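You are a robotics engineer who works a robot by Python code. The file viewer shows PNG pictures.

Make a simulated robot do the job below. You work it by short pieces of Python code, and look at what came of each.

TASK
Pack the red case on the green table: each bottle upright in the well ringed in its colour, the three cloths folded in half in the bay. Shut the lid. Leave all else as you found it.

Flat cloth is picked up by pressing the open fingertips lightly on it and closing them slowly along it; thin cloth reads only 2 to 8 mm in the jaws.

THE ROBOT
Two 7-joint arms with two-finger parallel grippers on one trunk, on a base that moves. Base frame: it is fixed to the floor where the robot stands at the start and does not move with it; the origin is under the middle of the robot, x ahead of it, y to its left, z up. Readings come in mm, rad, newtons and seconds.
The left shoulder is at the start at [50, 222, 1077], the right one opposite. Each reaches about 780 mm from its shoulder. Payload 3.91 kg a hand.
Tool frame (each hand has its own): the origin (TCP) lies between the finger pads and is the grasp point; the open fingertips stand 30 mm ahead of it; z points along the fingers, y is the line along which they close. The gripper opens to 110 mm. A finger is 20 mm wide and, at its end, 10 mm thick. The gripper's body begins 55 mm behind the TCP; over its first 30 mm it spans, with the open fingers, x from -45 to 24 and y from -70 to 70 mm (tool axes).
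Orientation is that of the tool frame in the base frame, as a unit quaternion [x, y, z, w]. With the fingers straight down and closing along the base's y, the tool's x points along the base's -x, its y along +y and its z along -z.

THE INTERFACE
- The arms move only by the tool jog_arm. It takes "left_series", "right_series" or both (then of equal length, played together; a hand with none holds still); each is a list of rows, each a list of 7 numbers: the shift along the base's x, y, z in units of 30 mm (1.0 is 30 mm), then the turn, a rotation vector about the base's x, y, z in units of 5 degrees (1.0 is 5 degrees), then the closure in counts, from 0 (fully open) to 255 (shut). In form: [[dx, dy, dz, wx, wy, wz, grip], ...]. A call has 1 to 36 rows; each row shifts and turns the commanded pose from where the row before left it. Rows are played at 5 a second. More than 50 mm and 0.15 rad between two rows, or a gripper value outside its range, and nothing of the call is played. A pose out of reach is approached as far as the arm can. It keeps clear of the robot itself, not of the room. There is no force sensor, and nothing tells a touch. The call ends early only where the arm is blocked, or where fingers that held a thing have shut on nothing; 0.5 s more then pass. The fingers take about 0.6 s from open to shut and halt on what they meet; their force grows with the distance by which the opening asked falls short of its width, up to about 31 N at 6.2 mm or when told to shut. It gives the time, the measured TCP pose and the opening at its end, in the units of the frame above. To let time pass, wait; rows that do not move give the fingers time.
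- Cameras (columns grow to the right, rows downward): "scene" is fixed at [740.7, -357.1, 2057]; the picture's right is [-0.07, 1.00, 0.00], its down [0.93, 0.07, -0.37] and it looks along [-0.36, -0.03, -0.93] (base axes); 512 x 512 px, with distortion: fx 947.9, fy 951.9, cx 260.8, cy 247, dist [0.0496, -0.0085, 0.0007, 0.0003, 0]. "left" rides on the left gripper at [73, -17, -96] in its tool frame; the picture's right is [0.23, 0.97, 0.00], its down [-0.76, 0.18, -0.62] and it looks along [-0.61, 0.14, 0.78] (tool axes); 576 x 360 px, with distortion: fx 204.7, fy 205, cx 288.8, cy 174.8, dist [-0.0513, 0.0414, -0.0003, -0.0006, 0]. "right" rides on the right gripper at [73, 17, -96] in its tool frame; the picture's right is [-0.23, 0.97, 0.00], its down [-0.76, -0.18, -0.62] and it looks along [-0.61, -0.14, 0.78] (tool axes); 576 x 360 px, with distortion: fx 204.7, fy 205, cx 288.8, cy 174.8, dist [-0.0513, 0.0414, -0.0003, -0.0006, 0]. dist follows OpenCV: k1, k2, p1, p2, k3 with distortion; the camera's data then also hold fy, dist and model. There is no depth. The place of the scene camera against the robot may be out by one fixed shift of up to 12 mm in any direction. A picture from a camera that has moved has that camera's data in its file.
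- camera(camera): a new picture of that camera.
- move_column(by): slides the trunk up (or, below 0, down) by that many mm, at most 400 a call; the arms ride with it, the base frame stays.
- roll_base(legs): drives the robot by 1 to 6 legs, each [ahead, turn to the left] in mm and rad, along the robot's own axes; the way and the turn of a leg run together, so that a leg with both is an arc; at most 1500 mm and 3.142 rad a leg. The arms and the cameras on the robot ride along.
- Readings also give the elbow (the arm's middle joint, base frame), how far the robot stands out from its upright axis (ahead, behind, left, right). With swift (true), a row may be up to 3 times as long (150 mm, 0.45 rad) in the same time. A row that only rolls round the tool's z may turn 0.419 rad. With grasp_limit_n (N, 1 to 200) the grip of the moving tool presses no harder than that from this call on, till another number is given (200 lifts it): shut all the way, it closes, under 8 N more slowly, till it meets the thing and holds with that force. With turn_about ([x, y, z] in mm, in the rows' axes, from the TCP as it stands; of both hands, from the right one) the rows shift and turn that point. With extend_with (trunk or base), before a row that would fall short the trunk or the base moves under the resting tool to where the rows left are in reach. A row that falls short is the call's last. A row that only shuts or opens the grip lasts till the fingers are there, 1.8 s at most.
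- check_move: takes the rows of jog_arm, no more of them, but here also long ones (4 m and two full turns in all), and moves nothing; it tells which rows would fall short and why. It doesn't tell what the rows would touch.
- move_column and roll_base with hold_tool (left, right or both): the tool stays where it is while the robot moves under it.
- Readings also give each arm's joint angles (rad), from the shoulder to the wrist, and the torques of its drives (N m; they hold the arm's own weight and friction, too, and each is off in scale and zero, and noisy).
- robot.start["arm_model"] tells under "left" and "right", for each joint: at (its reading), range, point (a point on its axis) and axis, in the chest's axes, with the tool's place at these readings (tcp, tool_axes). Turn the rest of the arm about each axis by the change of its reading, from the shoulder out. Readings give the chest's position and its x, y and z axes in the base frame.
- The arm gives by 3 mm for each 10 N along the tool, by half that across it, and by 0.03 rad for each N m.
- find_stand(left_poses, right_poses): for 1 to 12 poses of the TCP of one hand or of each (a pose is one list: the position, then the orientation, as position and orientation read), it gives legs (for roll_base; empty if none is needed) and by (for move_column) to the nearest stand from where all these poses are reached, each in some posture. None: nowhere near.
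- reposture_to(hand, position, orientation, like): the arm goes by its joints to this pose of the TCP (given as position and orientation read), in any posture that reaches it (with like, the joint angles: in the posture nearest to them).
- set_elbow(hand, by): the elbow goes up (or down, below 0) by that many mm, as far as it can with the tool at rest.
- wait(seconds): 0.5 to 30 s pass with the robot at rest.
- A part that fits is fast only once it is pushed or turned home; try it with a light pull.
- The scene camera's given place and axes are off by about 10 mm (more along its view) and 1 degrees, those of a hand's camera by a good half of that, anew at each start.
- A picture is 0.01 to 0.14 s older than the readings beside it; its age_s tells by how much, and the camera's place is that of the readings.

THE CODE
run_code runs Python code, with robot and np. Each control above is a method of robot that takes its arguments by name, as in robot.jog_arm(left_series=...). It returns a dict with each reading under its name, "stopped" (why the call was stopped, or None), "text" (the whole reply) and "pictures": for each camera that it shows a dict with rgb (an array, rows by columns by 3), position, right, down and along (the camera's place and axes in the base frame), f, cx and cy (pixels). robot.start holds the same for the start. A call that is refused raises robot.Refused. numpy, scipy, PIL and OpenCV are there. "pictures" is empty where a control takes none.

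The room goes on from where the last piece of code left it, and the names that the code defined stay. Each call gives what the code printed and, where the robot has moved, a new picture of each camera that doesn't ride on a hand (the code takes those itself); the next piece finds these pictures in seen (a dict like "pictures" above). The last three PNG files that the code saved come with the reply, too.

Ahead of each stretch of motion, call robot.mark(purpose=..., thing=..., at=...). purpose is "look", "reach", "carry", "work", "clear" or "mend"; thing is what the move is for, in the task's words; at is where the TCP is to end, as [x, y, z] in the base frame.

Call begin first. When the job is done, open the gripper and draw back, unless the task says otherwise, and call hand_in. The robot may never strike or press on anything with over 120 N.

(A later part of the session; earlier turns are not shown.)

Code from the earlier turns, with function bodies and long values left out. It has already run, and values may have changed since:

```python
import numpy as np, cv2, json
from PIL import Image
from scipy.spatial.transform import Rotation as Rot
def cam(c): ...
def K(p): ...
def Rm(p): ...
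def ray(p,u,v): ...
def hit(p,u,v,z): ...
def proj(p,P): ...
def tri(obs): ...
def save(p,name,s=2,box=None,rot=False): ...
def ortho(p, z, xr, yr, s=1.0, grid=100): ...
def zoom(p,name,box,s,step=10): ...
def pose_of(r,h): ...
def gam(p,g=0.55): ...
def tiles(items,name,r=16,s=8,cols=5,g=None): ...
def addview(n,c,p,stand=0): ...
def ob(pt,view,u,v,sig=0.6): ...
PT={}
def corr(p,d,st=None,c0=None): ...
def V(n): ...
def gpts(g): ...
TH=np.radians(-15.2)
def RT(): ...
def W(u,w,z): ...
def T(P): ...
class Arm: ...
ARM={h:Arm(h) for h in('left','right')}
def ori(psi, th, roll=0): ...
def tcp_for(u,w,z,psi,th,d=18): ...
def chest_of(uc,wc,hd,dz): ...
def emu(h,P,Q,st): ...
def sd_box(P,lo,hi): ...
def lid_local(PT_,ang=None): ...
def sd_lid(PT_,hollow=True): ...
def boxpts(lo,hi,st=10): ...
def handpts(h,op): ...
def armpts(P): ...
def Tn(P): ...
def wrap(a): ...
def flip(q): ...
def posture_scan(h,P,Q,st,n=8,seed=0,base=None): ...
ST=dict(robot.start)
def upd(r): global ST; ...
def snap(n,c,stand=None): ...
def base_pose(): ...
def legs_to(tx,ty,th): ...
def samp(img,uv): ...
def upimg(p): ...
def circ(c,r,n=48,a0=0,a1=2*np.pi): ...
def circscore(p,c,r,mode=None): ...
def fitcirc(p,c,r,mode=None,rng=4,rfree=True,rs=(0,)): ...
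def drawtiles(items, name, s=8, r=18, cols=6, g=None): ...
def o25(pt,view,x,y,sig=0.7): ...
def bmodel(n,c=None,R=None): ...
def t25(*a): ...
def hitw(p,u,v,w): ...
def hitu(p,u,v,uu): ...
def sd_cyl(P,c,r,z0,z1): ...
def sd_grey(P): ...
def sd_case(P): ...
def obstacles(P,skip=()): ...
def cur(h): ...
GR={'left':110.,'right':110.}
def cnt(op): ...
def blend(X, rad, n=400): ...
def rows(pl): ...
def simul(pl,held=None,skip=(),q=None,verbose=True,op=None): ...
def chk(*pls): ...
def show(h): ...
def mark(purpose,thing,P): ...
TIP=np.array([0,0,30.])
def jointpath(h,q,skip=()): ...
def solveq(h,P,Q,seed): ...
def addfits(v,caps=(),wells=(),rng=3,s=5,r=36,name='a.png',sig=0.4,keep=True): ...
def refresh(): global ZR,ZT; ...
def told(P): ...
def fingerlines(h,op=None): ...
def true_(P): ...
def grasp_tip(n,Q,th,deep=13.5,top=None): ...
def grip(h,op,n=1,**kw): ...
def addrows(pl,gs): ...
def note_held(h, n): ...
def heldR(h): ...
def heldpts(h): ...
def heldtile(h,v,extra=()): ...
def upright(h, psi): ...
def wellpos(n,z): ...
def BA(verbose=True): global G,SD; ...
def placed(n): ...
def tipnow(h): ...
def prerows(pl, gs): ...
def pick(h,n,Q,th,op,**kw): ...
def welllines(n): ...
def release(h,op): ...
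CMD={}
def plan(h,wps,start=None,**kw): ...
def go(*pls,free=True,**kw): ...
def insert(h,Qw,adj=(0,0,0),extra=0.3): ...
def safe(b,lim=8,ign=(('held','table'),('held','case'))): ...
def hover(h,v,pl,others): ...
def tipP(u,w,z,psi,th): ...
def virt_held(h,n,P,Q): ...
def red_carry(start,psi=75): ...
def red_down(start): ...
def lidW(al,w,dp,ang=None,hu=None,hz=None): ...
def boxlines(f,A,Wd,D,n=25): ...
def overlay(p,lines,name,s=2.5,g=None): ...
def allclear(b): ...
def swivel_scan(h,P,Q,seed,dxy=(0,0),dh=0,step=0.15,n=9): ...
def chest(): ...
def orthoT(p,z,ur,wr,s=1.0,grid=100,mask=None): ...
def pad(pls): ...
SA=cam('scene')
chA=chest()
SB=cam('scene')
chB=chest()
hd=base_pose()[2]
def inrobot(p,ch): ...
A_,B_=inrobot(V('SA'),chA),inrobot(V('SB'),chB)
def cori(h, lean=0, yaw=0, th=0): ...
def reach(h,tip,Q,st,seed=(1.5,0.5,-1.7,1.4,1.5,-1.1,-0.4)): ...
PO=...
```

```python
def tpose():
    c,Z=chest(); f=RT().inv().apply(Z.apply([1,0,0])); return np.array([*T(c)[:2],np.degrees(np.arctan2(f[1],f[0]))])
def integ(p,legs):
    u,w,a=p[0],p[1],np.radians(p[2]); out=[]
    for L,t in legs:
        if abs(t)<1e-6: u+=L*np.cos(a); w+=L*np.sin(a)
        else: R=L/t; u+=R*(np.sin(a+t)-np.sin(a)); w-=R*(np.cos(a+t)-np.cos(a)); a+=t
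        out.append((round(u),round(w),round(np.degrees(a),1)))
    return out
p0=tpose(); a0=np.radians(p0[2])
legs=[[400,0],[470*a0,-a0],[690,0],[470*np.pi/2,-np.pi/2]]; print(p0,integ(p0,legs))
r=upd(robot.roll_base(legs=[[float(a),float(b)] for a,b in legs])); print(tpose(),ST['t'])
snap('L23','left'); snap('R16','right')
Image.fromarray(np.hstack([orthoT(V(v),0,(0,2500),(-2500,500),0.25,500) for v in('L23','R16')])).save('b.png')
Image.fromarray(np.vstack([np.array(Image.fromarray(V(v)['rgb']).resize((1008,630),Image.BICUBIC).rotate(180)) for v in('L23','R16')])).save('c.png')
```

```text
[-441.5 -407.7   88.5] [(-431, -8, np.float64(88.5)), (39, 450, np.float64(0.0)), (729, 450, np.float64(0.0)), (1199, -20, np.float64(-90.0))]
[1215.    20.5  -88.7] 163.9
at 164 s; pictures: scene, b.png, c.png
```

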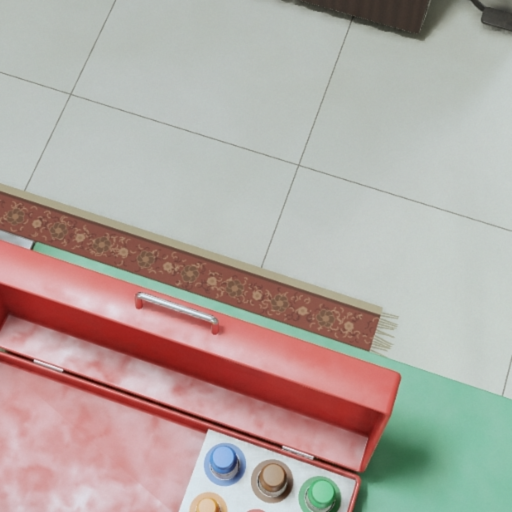

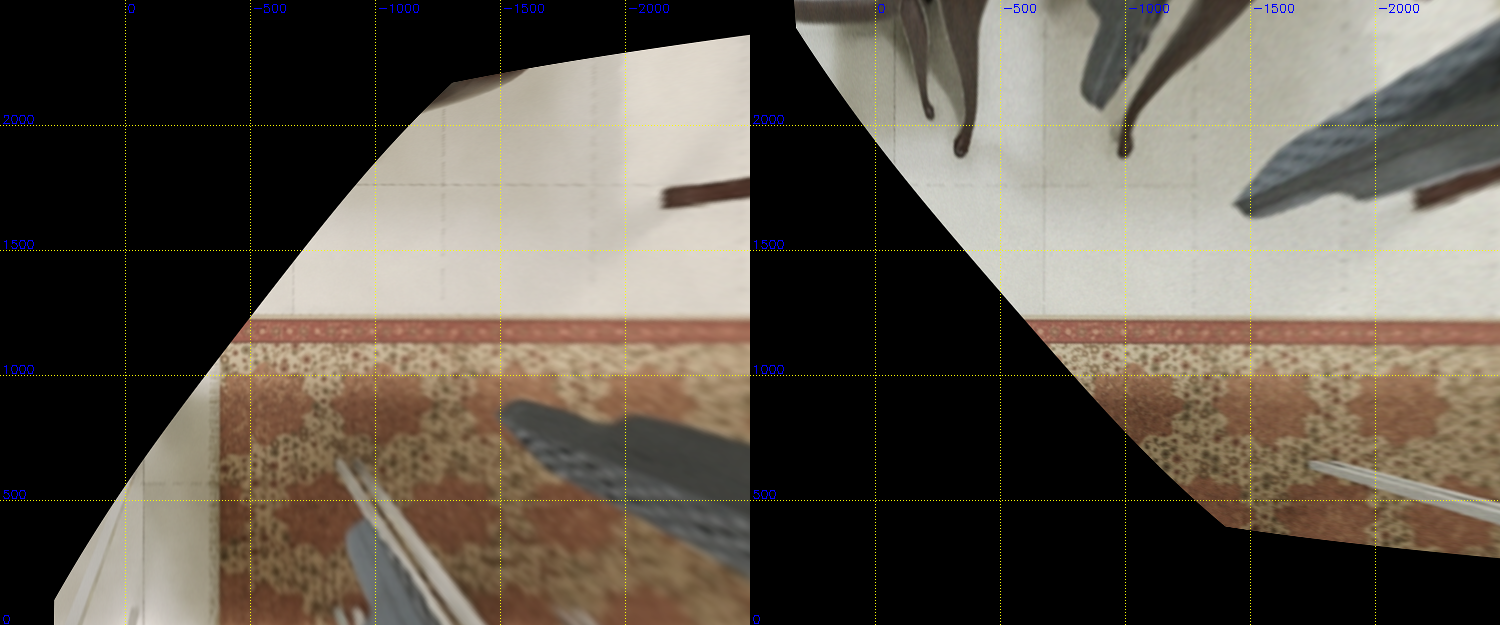

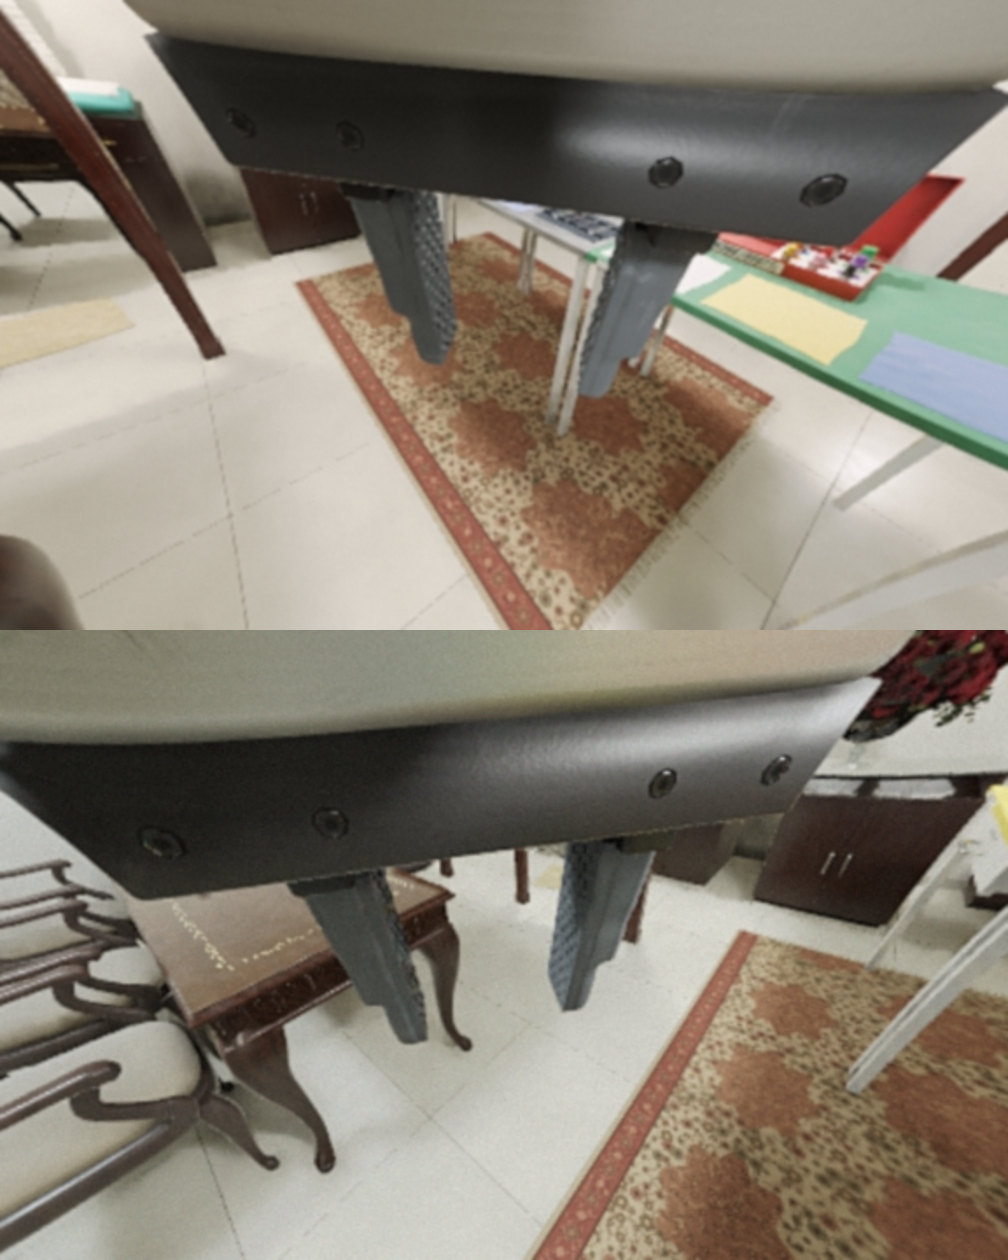

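```python
from scipy.optimize import fsolve
def integf(p,legs):
    u,w,a=p[0],p[1],np.radians(p[2])
    for L,t in legs:
        if abs(t)<1e-6: u+=L*np.cos(a); w+=L*np.sin(a)
        else: R=L/t; u+=R*(np.sin(a+t)-np.sin(a)); w-=R*(np.cos(a+t)-np.cos(a)); a+=t
    return np.array([u,w,np.degrees(a)])
p0=tpose(); turn=np.radians(-213-p0[2])
x=fsolve(lambda x:integf(p0,[[x[0],0],[x[1],turn],[90,0]])[:2]-[862,-560],[400,400])
legs=[[float(x[0]),0],[float(x[1]),float(turn)]]; print(legs,integ(p0,legs))
r=upd(robot.roll_base(legs=legs)); p1_=tpose(); print(p1_,ST['t'])
d=np.array([862,-560])-p1_[:2]; print(np.linalg.norm(d),np.degrees(np.arctan2(d[1],d[0])))
save(snap('L24','left'),'a.png',2,rot=True); save(snap('R17','right'),'b.png',2,rot=True)
```

```text
[[469.0995824610397, 0], [404.4266535928805, -2.1689581896029795]] [(1225, -448, np.float64(-88.7)), (937, -609, np.float64(-213.0))]
[ 936.7 -602.   144.3] 172.2
85.67979152380059 150.67193049726657
at 172 s; pictures: scene, a.png, b.png
```

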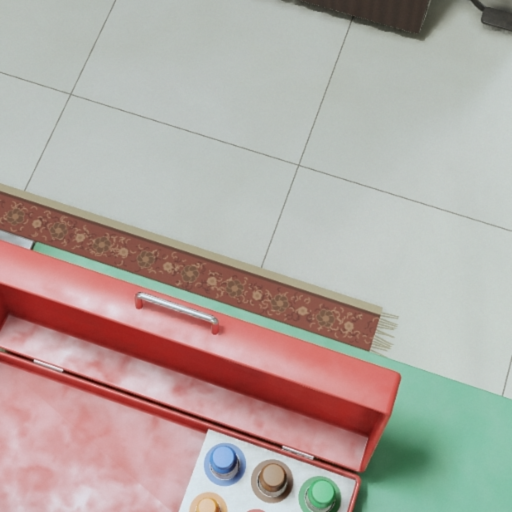

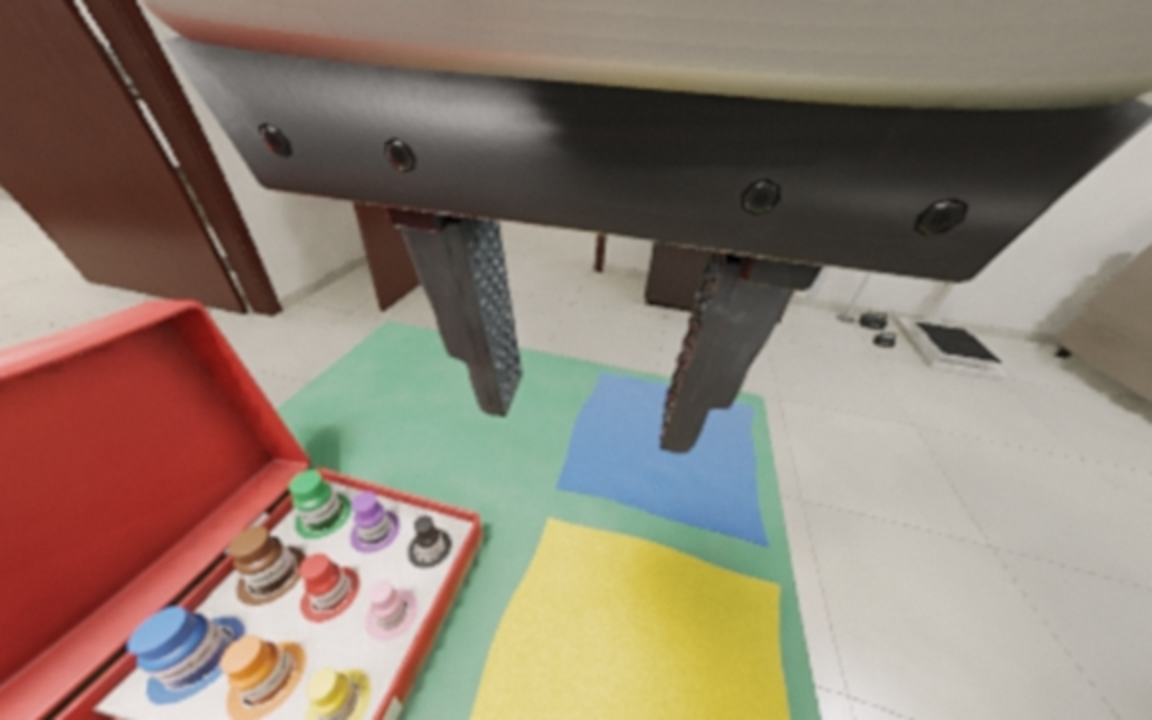

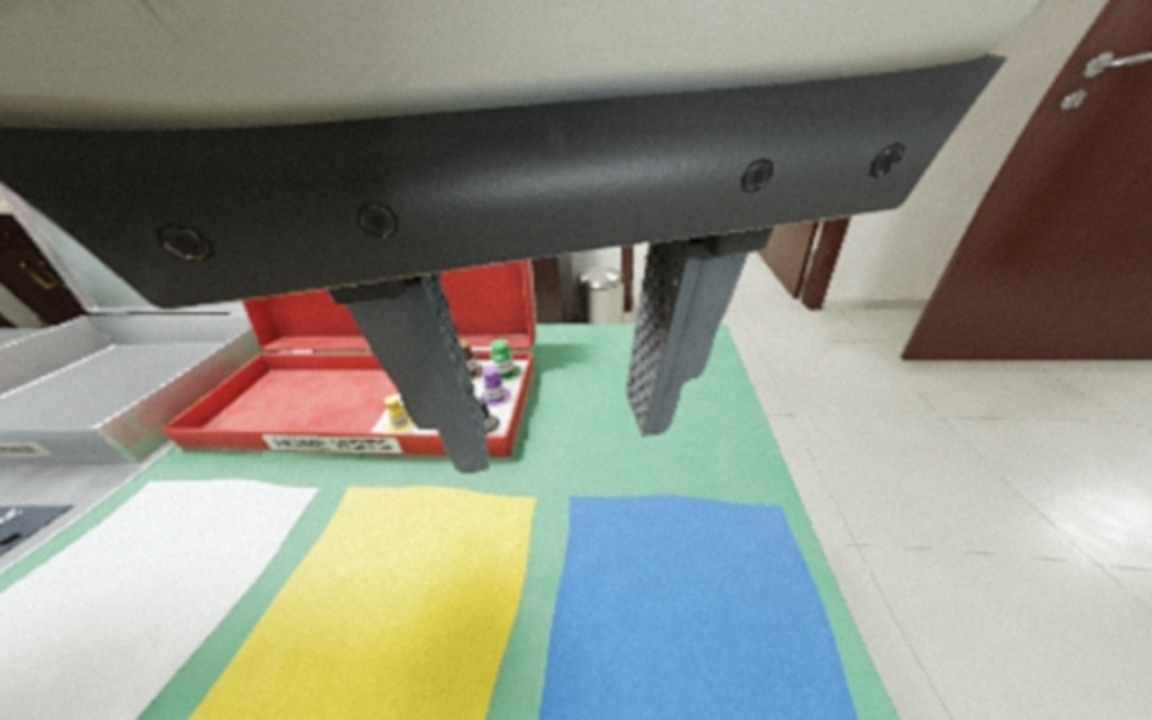

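```python
r=upd(robot.roll_base(legs=[[86,0.06]])); print(tpose(),ST['t'],ST['chest axes'])
for hh in('left','right'): CMD[hh]=cur(hh); show(hh)
snap('L25','left'); snap('R18','right')
def marks(im,pts,ur,wr,s,col=(255,0,0)):
    for P_ in pts: cv2.circle(im,(int(round((wr[1]-P_[1])*s)),int(round((ur[1]-P_[0])*s))),3,col,-1)
    return im
ur,wr=(380,720),(-900,20)
cp=[T(PT[n]) for n in PT if n[:2] in('yc','wc','bc')]
Image.fromarray(np.vstack([marks(orthoT(V(v),820.5,ur,wr,1.5,50),cp,ur,wr,1.5) for v in('L24','R17')])).save('a.png')
Image.fromarray(np.vstack([marks(orthoT(V(v),820.5,ur,wr,1.5,50),cp,ur,wr,1.5) for v in('L25','R18')])).save('b.png')
```

```text
[ 865.  -554.1  147.8] 173.6 [[-0.6773, 0.7357, -0.0008], [-0.7357, -0.6773, 0.0], [-0.0005, 0.0006, 1.0]]
 left t=173.6 tcp [ 402.7 -460.2 1169.1] w 51.2 q [2.173, 0.836, -1.948, 1.876, 1.955, -1.278, 0.045] elbow [ 441.8 -796.3 1354.1] chestz 1239.5
 right t=173.6 tcp [ 546.7 -206.  1168.1] w 49.6 q [2.321, 0.621, -2.175, 1.799, 2.129, -1.093, 0.007] elbow [ 864.6 -102.2 1403. ] chestz 1239.5
at 174 s; pictures: scene, a.png, b.png
```

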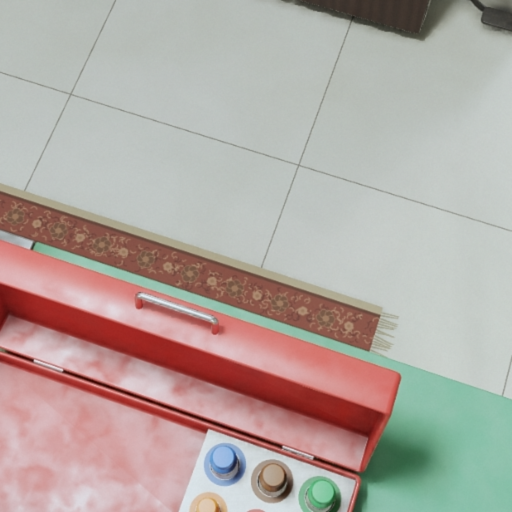

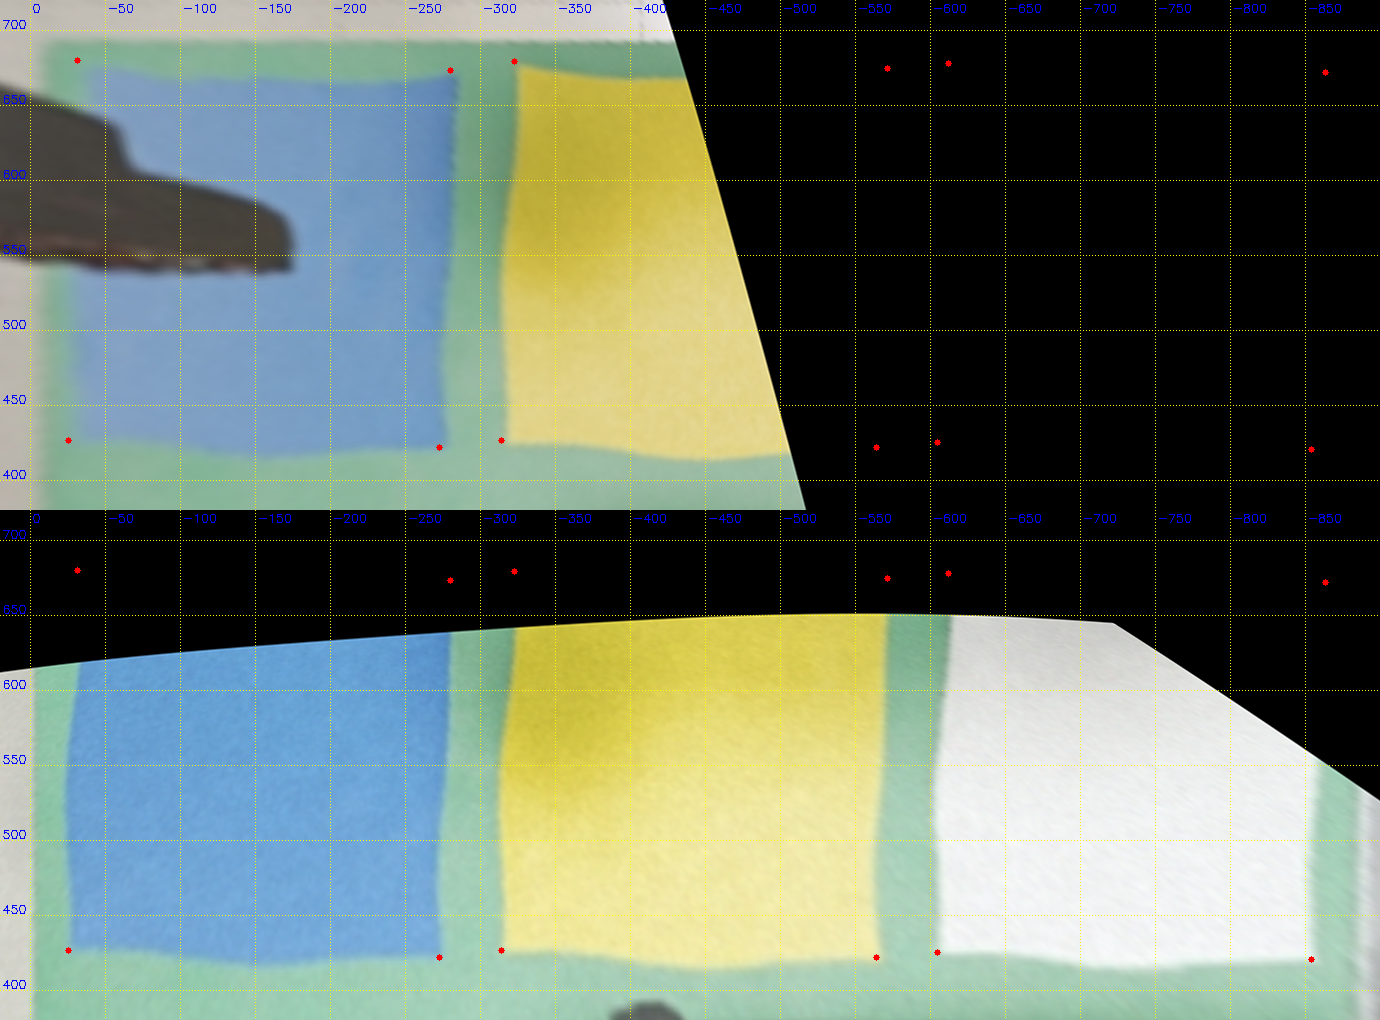

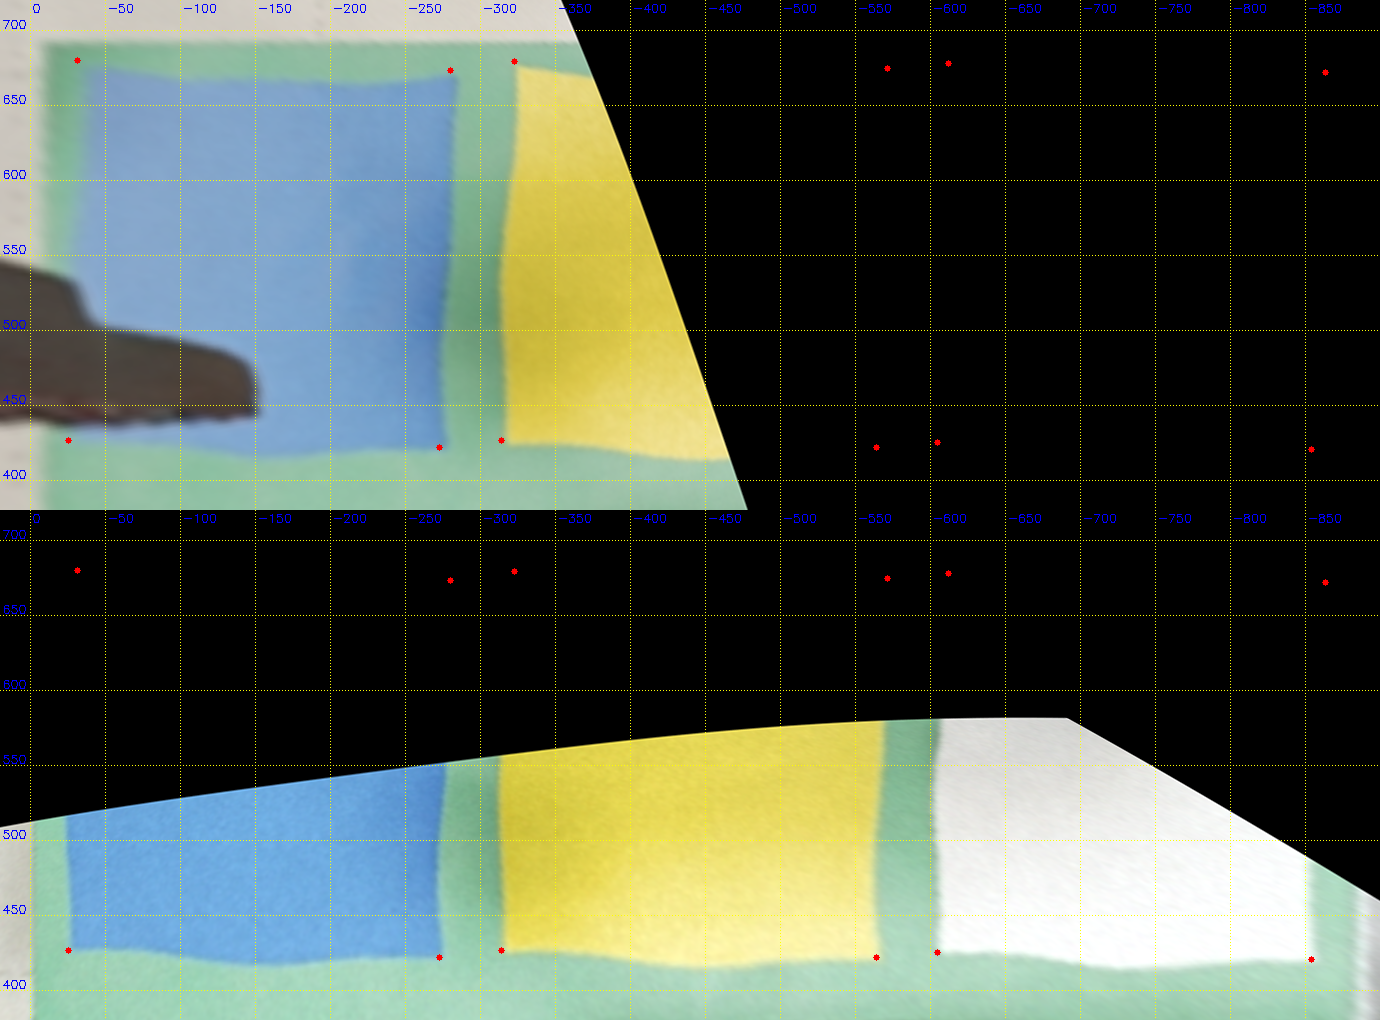

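```python
def both(s):
    # s: u,w,z of the fold's middle, yaw, lean, half span -> tip and orientation of each hand
    u,w,z,yaw,lean,hs=s[:6]; out={}
    for hh,sg in(('left',-1),('right',1)):
        a=np.radians(yaw); out[hh]=(W(u-sg*hs*np.sin(a),w+sg*hs*np.cos(a),z),cori(hh,lean,yaw))
    return out
def state_of(pl_,pr_):
    d=pr_-pl_; return np.array([*(pl_+pr_)/2,np.degrees(np.arctan2(-d[0],d[1])),0,np.hypot(d[0],d[1])/2])
def plan_each(wl,wr,**kw):
    a=plan('left',wl,off=TIP,**kw); b=plan('right',wr,off=TIP,**kw); n=max(len(a['P']),len(b['P']))-1
    return plan('left',wl,off=TIP,nrows=n,**kw),plan('right',wr,off=TIP,nrows=n,**kw)
def handgap(a,b):
    from scipy.spatial import cKDTree
    m=1e9
    for i in range(len(a['P'])):
        A=a['P'][i]+a['Q'][i].apply(np.vstack(handpts('left',max(a['g'][i],0)))); B=b['P'][i]+b['Q'][i].apply(np.vstack(handpts('right',max(b['g'][i],0))))
        m=min(m,cKDTree(A).query(B)[0].min())
    return m
CS=state_of(np.array([546.3,-258,848.]),np.array([551.5,-46,848.])); print(CS); g=both(CS)
pl,pr=plan_each([(g['left'][0]+[0,0,70],g['left'][1],44,50),(*g['left'],44)],[(g['right'][0]+[0,0,70],g['right'][1],44,50),(*g['right'],44)],vmax=46)
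b1=simul(pl); b2=simul(pr); print('gap',handgap(pl,pr)); t=chk(pl,pr)
if safe(b1,15) and safe(b2,15) and 'every row' in t:
    mark('reach','blue cloth',g['left'][0]); r=go(pl,pr)
    save(snap('L26','left'),'a.png',2.2,rot=True); save(snap('R19','right'),'b.png',2.2,rot=True)
    ur,wr=(380,720),(-340,20)
    Image.fromarray(np.hstack([marks(orthoT(V(v),820,ur,wr,2,50),cp,ur,wr,2) for v in('L26','R19')])).save('c.png')
```

```text
[ 548.9 -152.   848.    -1.4    0.   106. ]
 left rows 14 ikerr 0.0 margin (0.26, 2, 13) q [1.45, -0.14, -2.04, 1.15, 1.65, -1.11, 0.27] elbow [ 491.5 -511.5 1194.8]
   ['fing-table:29@14']
 right rows 14 ikerr 0.0 margin (0.4, 3, 0) q [1.49, 0.58, -2.08, 1.12, 1.76, -1.05, -1.59] elbow [ 801.5  -77.5 1208.8]
   ['fing-table:29@14']
gap 117.04217633891167
  check: every row is in reach
 left t=176.9 tcp [ 546.8 -258.2  878.5] w 45.2 q [1.497, -0.166, -2.115, 1.154, 1.726, -1.056, 0.265] elbow [ 495.6 -506.1 1208. ] chestz 1239.1
   off by [ 0.5 -0.2  0.5] [0.2 0.1 0. ]
 right t=176.9 tcp [551.9 -45.8 878.6] w 43.6 q [1.513, 0.567, -2.124, 1.124, 1.799, -1.028, -1.597] elbow [ 799.1  -78.5 1214. ] chestz 1239.1
   off by [0.4 0.2 0.6] [-0.  -0.2 -0.1]
at 177 s; pictures: scene, a.png, b.png, c.png
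```

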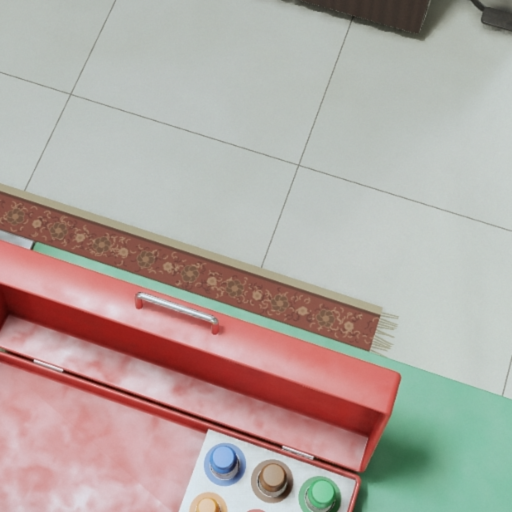

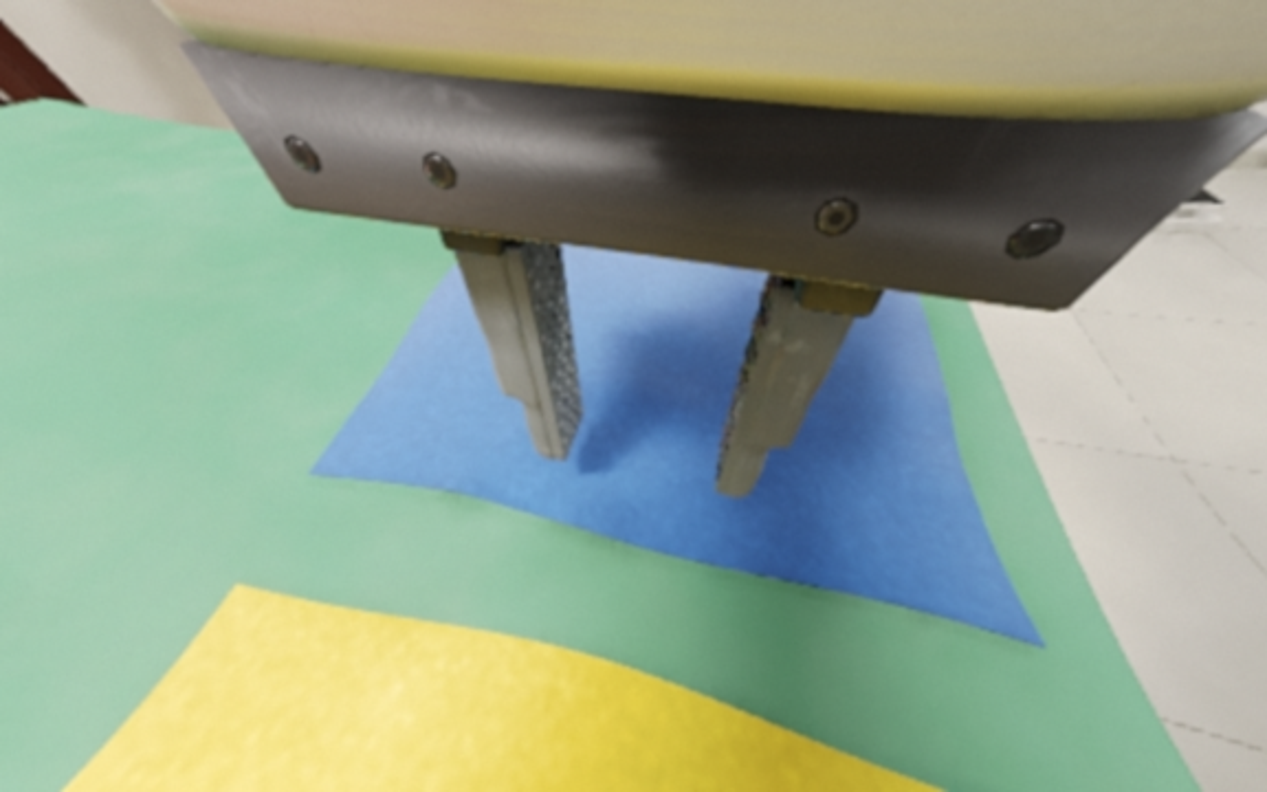

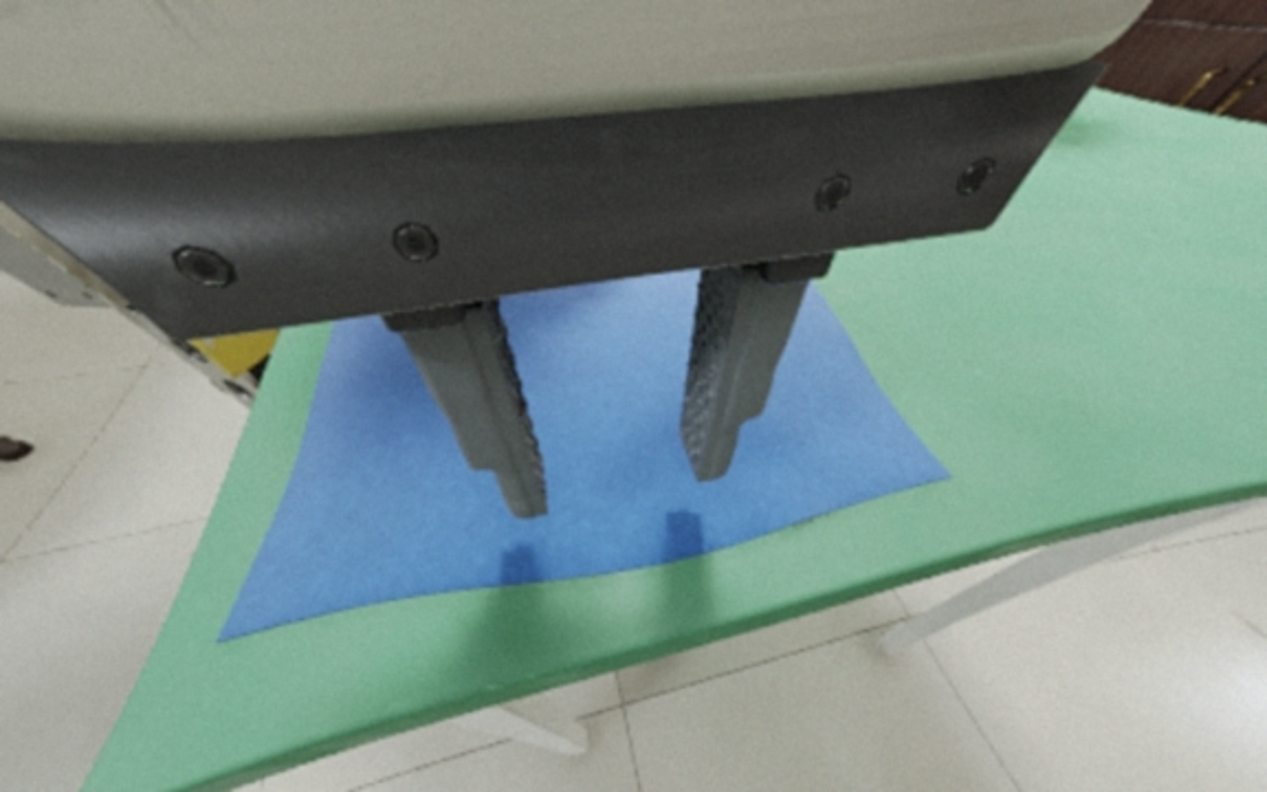

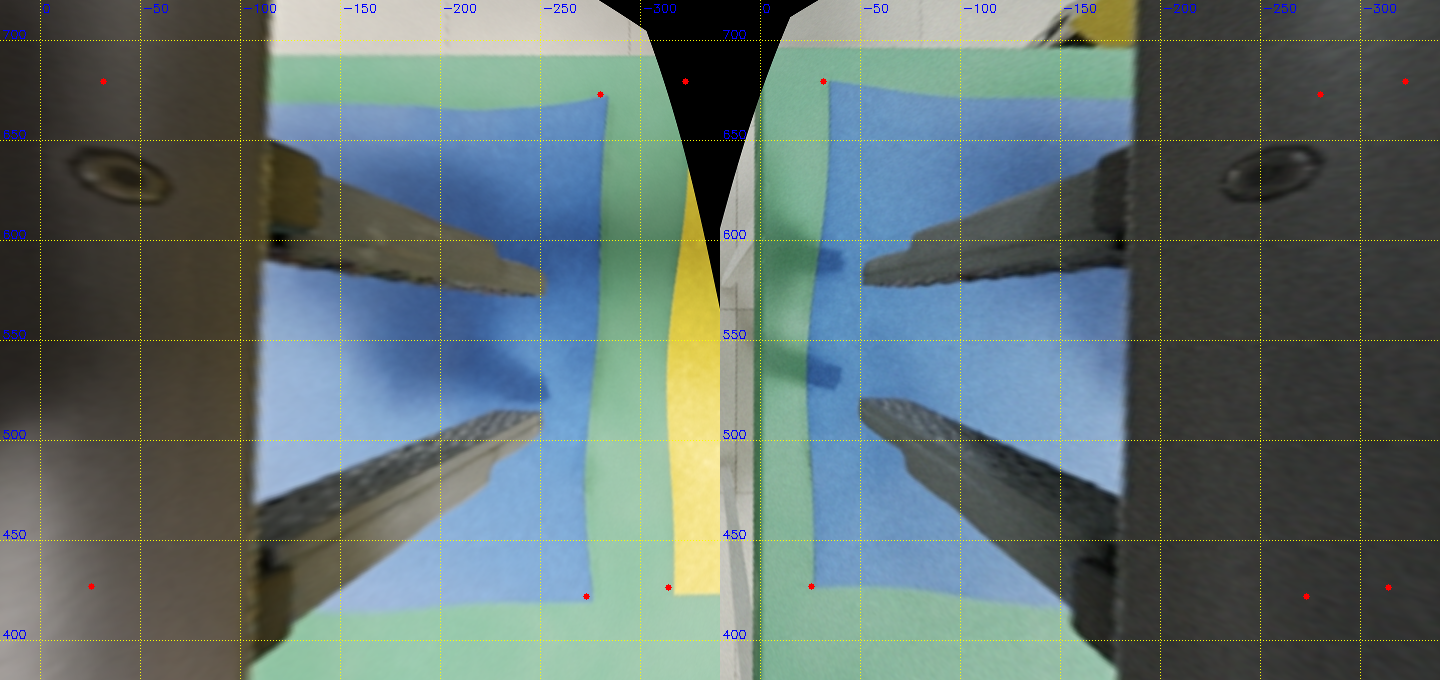

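```python
def plan2(states,ops=None,vmax=40,acc=14,rad=50,s0=None,vfin=None):
    # both hands on one time base; states rows: u,w,z,yaw,lean,halfspan[,corner radius]
    global CS
    S=np.array([CS if s0 is None else s0]+[list(s[:6]) for s in states],float); rr=[0]+[s[6] if len(s)>6 else rad for s in states]
    sc=np.array([1,1,1,3,3,1.]); X=np.hstack([S*sc,np.zeros((len(S),1))]); D=blend(X,rr)[:,:6]/sc
    def poses(D):
        o={hh:([],[]) for hh in('left','right')}
        for s in D:
            g=both(s)
            for hh in o: o[hh][0].append(g[hh][0]-g[hh][1].apply(TIP)); o[hh][1].append(g[hh][1])
        return {hh:(np.array(o[hh][0]),Rot.concatenate(o[hh][1])) for hh in o}
    D=D[::3] if (len(D)-1)%3==0 else D; o=poses(D)
    ds=np.max([np.linalg.norm(np.diff(o[hh][0],axis=0),axis=1) for hh in o]+[(o['left'][1][1:]*o['left'][1][:-1].inv()).magnitude()*vmax/0.12,np.full(len(D)-1,1e-6)],0)
    s=np.concatenate([[0],np.cumsum(ds)]); tv=np.diff(o['left'][0],axis=0)/ds[:,None]; kap=np.concatenate([[0],np.linalg.norm(np.diff(tv,axis=0),axis=1)/ds[1:],[0]]); kap=np.convolve(kap,np.ones(3)/3,'same')
    v=np.minimum(vmax,np.sqrt(acc*1.3/np.maximum(kap,1e-6))); v[0]=acc*.25; v[-1]=acc*.15
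    if vfin: v[s>s[-1]-vfin[0]]=np.minimum(v[s>s[-1]-vfin[0]],vfin[1])
    for i in range(1,len(v)): v[i]=min(v[i],np.sqrt(v[i-1]**2+2*acc*ds[i-1]))
    for i in range(len(v)-2,-1,-1): v[i]=min(v[i],np.sqrt(v[i+1]**2+2*acc*ds[i]))
    t=np.concatenate([[0],np.cumsum(ds/((v[1:]+v[:-1])/2))]); N=int(np.ceil(t[-1])); tt=np.linspace(0,t[-1],N+1)
    Dn=np.stack([np.interp(tt,t,D[:,k]) for k in range(6)],1); o=poses(Dn); out=[]
    for hh in('left','right'):
        P,Q=o[hh]; P0,Q0=CMD[hh]; f=np.clip(1-np.arange(N+1)/min(N,4),0,1)[:,None]
        P=P+(P0-P[0])*f; Q=Rot.from_rotvec((Q0*Q[0].inv()).as_rotvec()*f)*Q
        out.append(dict(h=hh,P=P,Q=Q,g=np.full(N+1,GR[hh] if ops is None else ops,float),end=S[-1]))
    return out
def go2(pp,**kw):
    global CS
    r=go(*pp,**kw); CS=pp[0]['end'].copy(); return r
s=state_of(np.array([545.3,-260,818.3]),np.array([552.3,-43,818.3]))
pp=plan2([s+[0,0,8,0,0,0],s],vmax=14,acc=7,rad=4); mark('reach','blue cloth',pp[0]['P'][-1])
tq0=[np.array(ST[hh+'_joint torques']) for hh in('left','right')]
r=go2(pp,free=False)
print([np.array(ST[hh+'_joint torques'])-t_ for hh,t_ in zip(('left','right'),tq0)])
```

```text
left t=178.3 tcp [ 546.1 -259.6  851.8] w 41.6 q [1.396, -0.171, -2.086, 1.073, 1.649, -1.07, 0.227] elbow [ 500.  -506.9 1180. ] chestz 1240.0
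   off by [0.8 0.4 3.5] [-0.3  0.2 -0. ]
 right t=178.3 tcp [552.7 -43.3 852. ] w 43.6 q [1.436, 0.534, -2.107, 1.037, 1.798, -0.995, -1.628] elbow [ 792.4  -84.5 1194. ] chestz 1240.0
   off by [ 0.4 -0.3  3.7] [ 0.   0.  -0.2]
[array([-2.5, -1. , -1.6,  0.2, -0.1,  0. ,  0. ]), array([-2.2, -0.4, -1.3, -0.1,  0. ,  0.3,  0. ])]
at 178 s; pictures: scene
```

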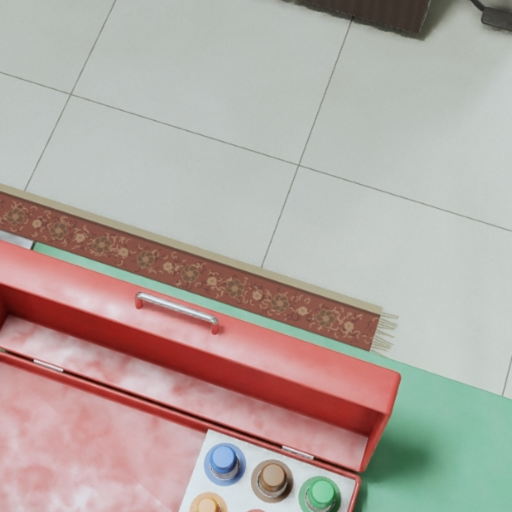

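```python
def pinch(n=8):
    rw={hh+'_series':[[0,0,0,0,0,0,round(cnt(o),1)] for o in list(np.linspace(GR[hh],0,n+1)[1:])+[0]] for hh in('left','right')}
    r=upd(robot.jog_arm(**rw,grasp_limit_n=200)); GR.update(left=0.,right=0.); show('left'); show('right'); return r
mark('work','blue cloth',cur('left')[0])
pinch()
def look2(a,b,box=(130,40,450,260),s=2.4):
    L,R=snap(a,'left'),snap(b,'right')
    save(L,'a.png',2.2,rot=True); save(R,'b.png',2.2,rot=True)
look2('L27','R20')
```

```text
left t=181.9 tcp [ 544.3 -259.5  851.9] w 2.4 q [1.396, -0.164, -2.084, 1.082, 1.641, -1.063, 0.229] elbow [ 498.3 -508.4 1180. ] chestz 1239.9
 right t=181.9 tcp [551.6 -43.2 851.9] w 2.4 q [1.436, 0.538, -2.103, 1.04, 1.794, -0.991, -1.627] elbow [ 793.4  -84.2 1194. ] chestz 1239.9
at 182 s; pictures: scene, a.png, b.png
```

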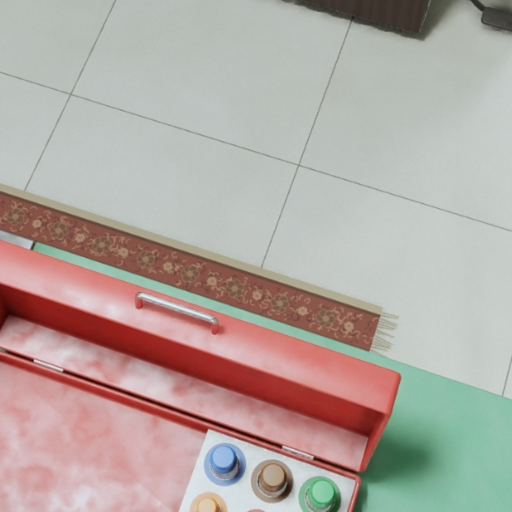

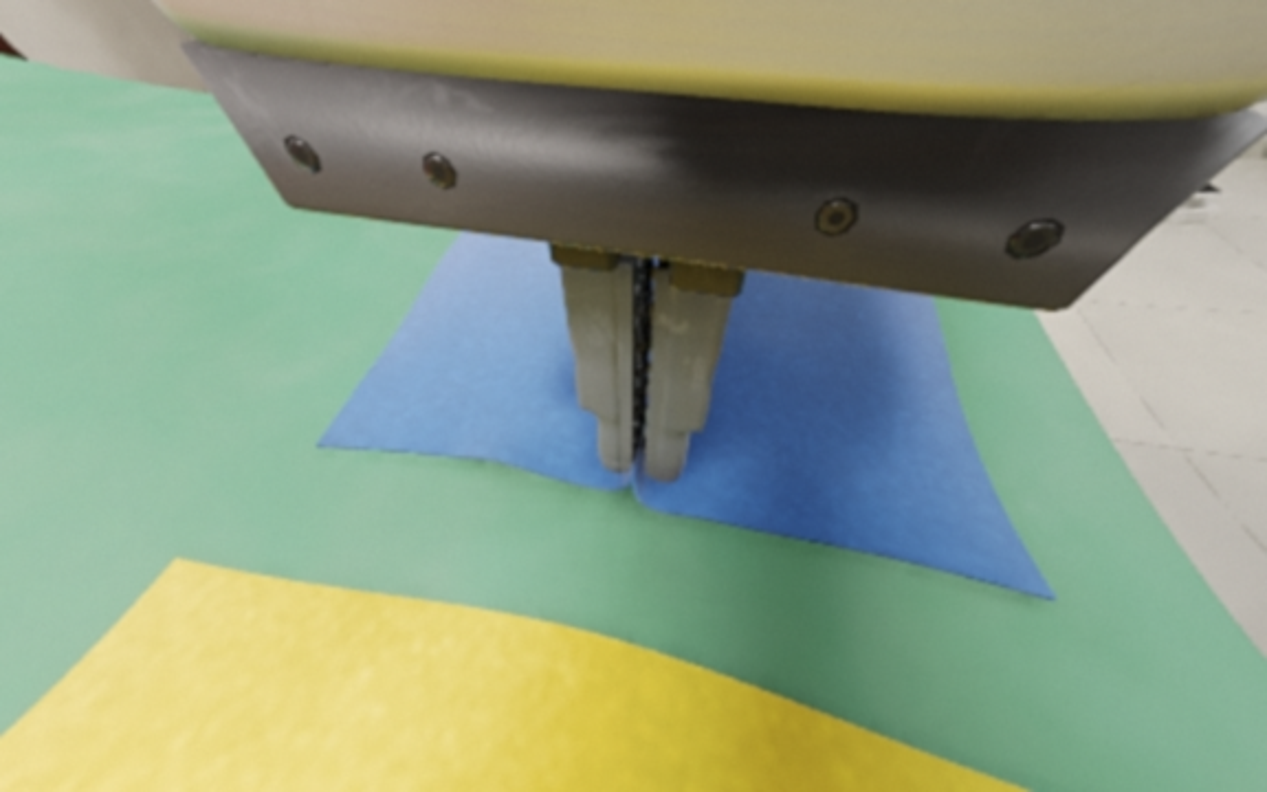

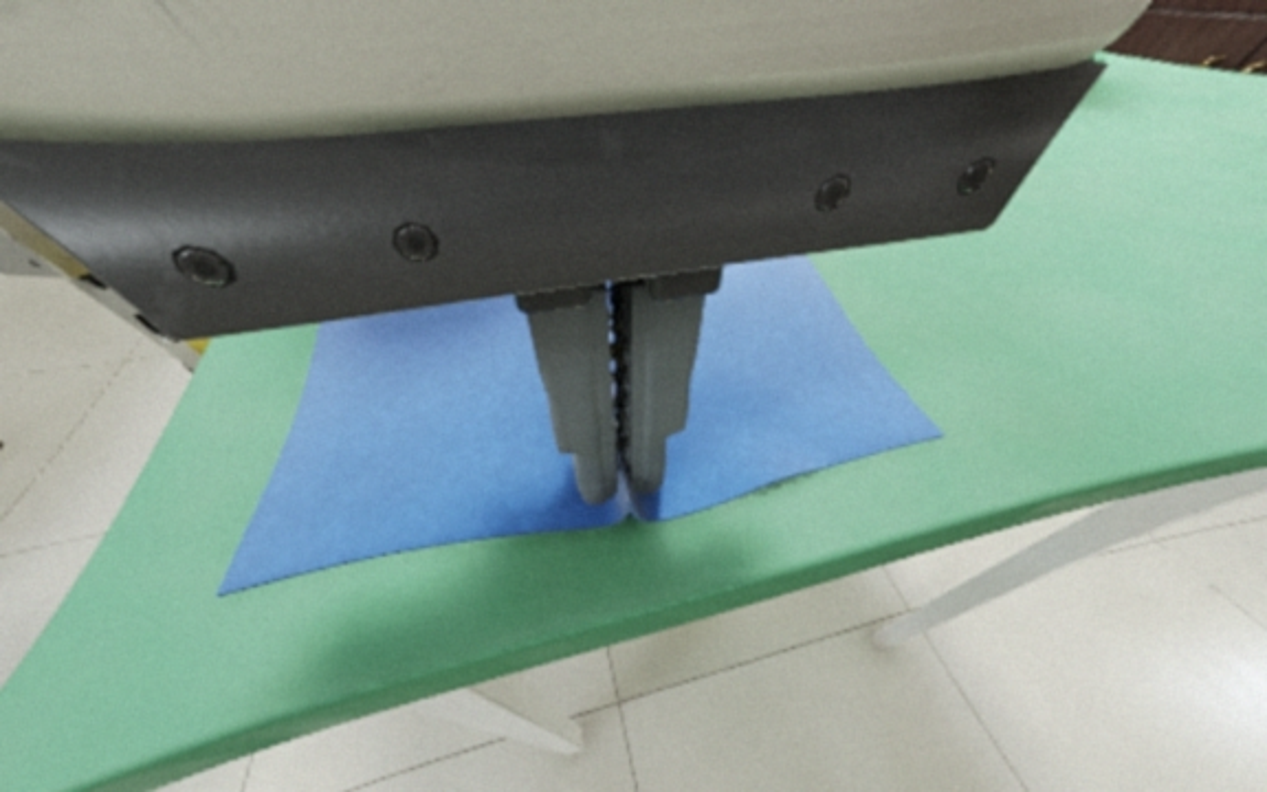

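```python
def unrot(x,y,s=2.2): return (576*s-1-x)/s-0.27,(360*s-1-y)/s-0.27
print([T(hit(V('L27'),*unrot(*q_),821)) for q_ in((317,445),(1055,599))],[T(hit(V('R20'),*unrot(*q_),821)) for q_ in((943,436),(217,596))])
s=CS.copy(); s[2]=1010
pp=plan2([s],vmax=26,acc=8); b1=simul(pp[0]); b2=simul(pp[1]); t=chk(*pp)
mark('carry','blue cloth',pp[0]['P'][-1])
r=go2(pp); look2('L28','R21')
```

```text
[array([ 438.4, -277.1,  821. ]), array([ 654.7, -283.3,  821. ])] [array([443.6, -27.5, 821. ]), array([661.2, -33.1, 821. ])]
 left rows 11 ikerr 0.0 margin (0.24, 2, 0) q [1.71, -0.03, -1.78, 1.34, 1.75, -1.4, 0.3] elbow [ 471.  -535.2 1275.9]
   ['fing-table:-1@0']
 right rows 11 ikerr 0.0 margin (0.48, 3, 0) q [1.76, 0.7, -1.92, 1.3, 1.77, -1.39, -1.54] elbow [ 836.1  -63.8 1278. ]
   ['fing-table:-1@0']
  check: every row is in reach
 left t=184.5 tcp [ 545.2 -260.2 1040.4] w 2.4 q [1.759, -0.044, -1.845, 1.344, 1.824, -1.346, 0.284] elbow [ 473.8 -532.7 1290. ] chestz 1239.9
   off by [-0.1 -0.2  0.4] [-0.1  0.1 -0.4]
 right t=184.5 tcp [ 552.5  -43.6 1040.4] w 2.4 q [1.829, 0.684, -2.04, 1.312, 1.85, -1.332, -1.55] elbow [ 834.1  -65.9 1293. ] chestz 1239.9
   off by [ 0.2 -0.6  0.4] [-0.   0.3 -0.2]
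at 185 s; pictures: scene, a.png, b.png
```

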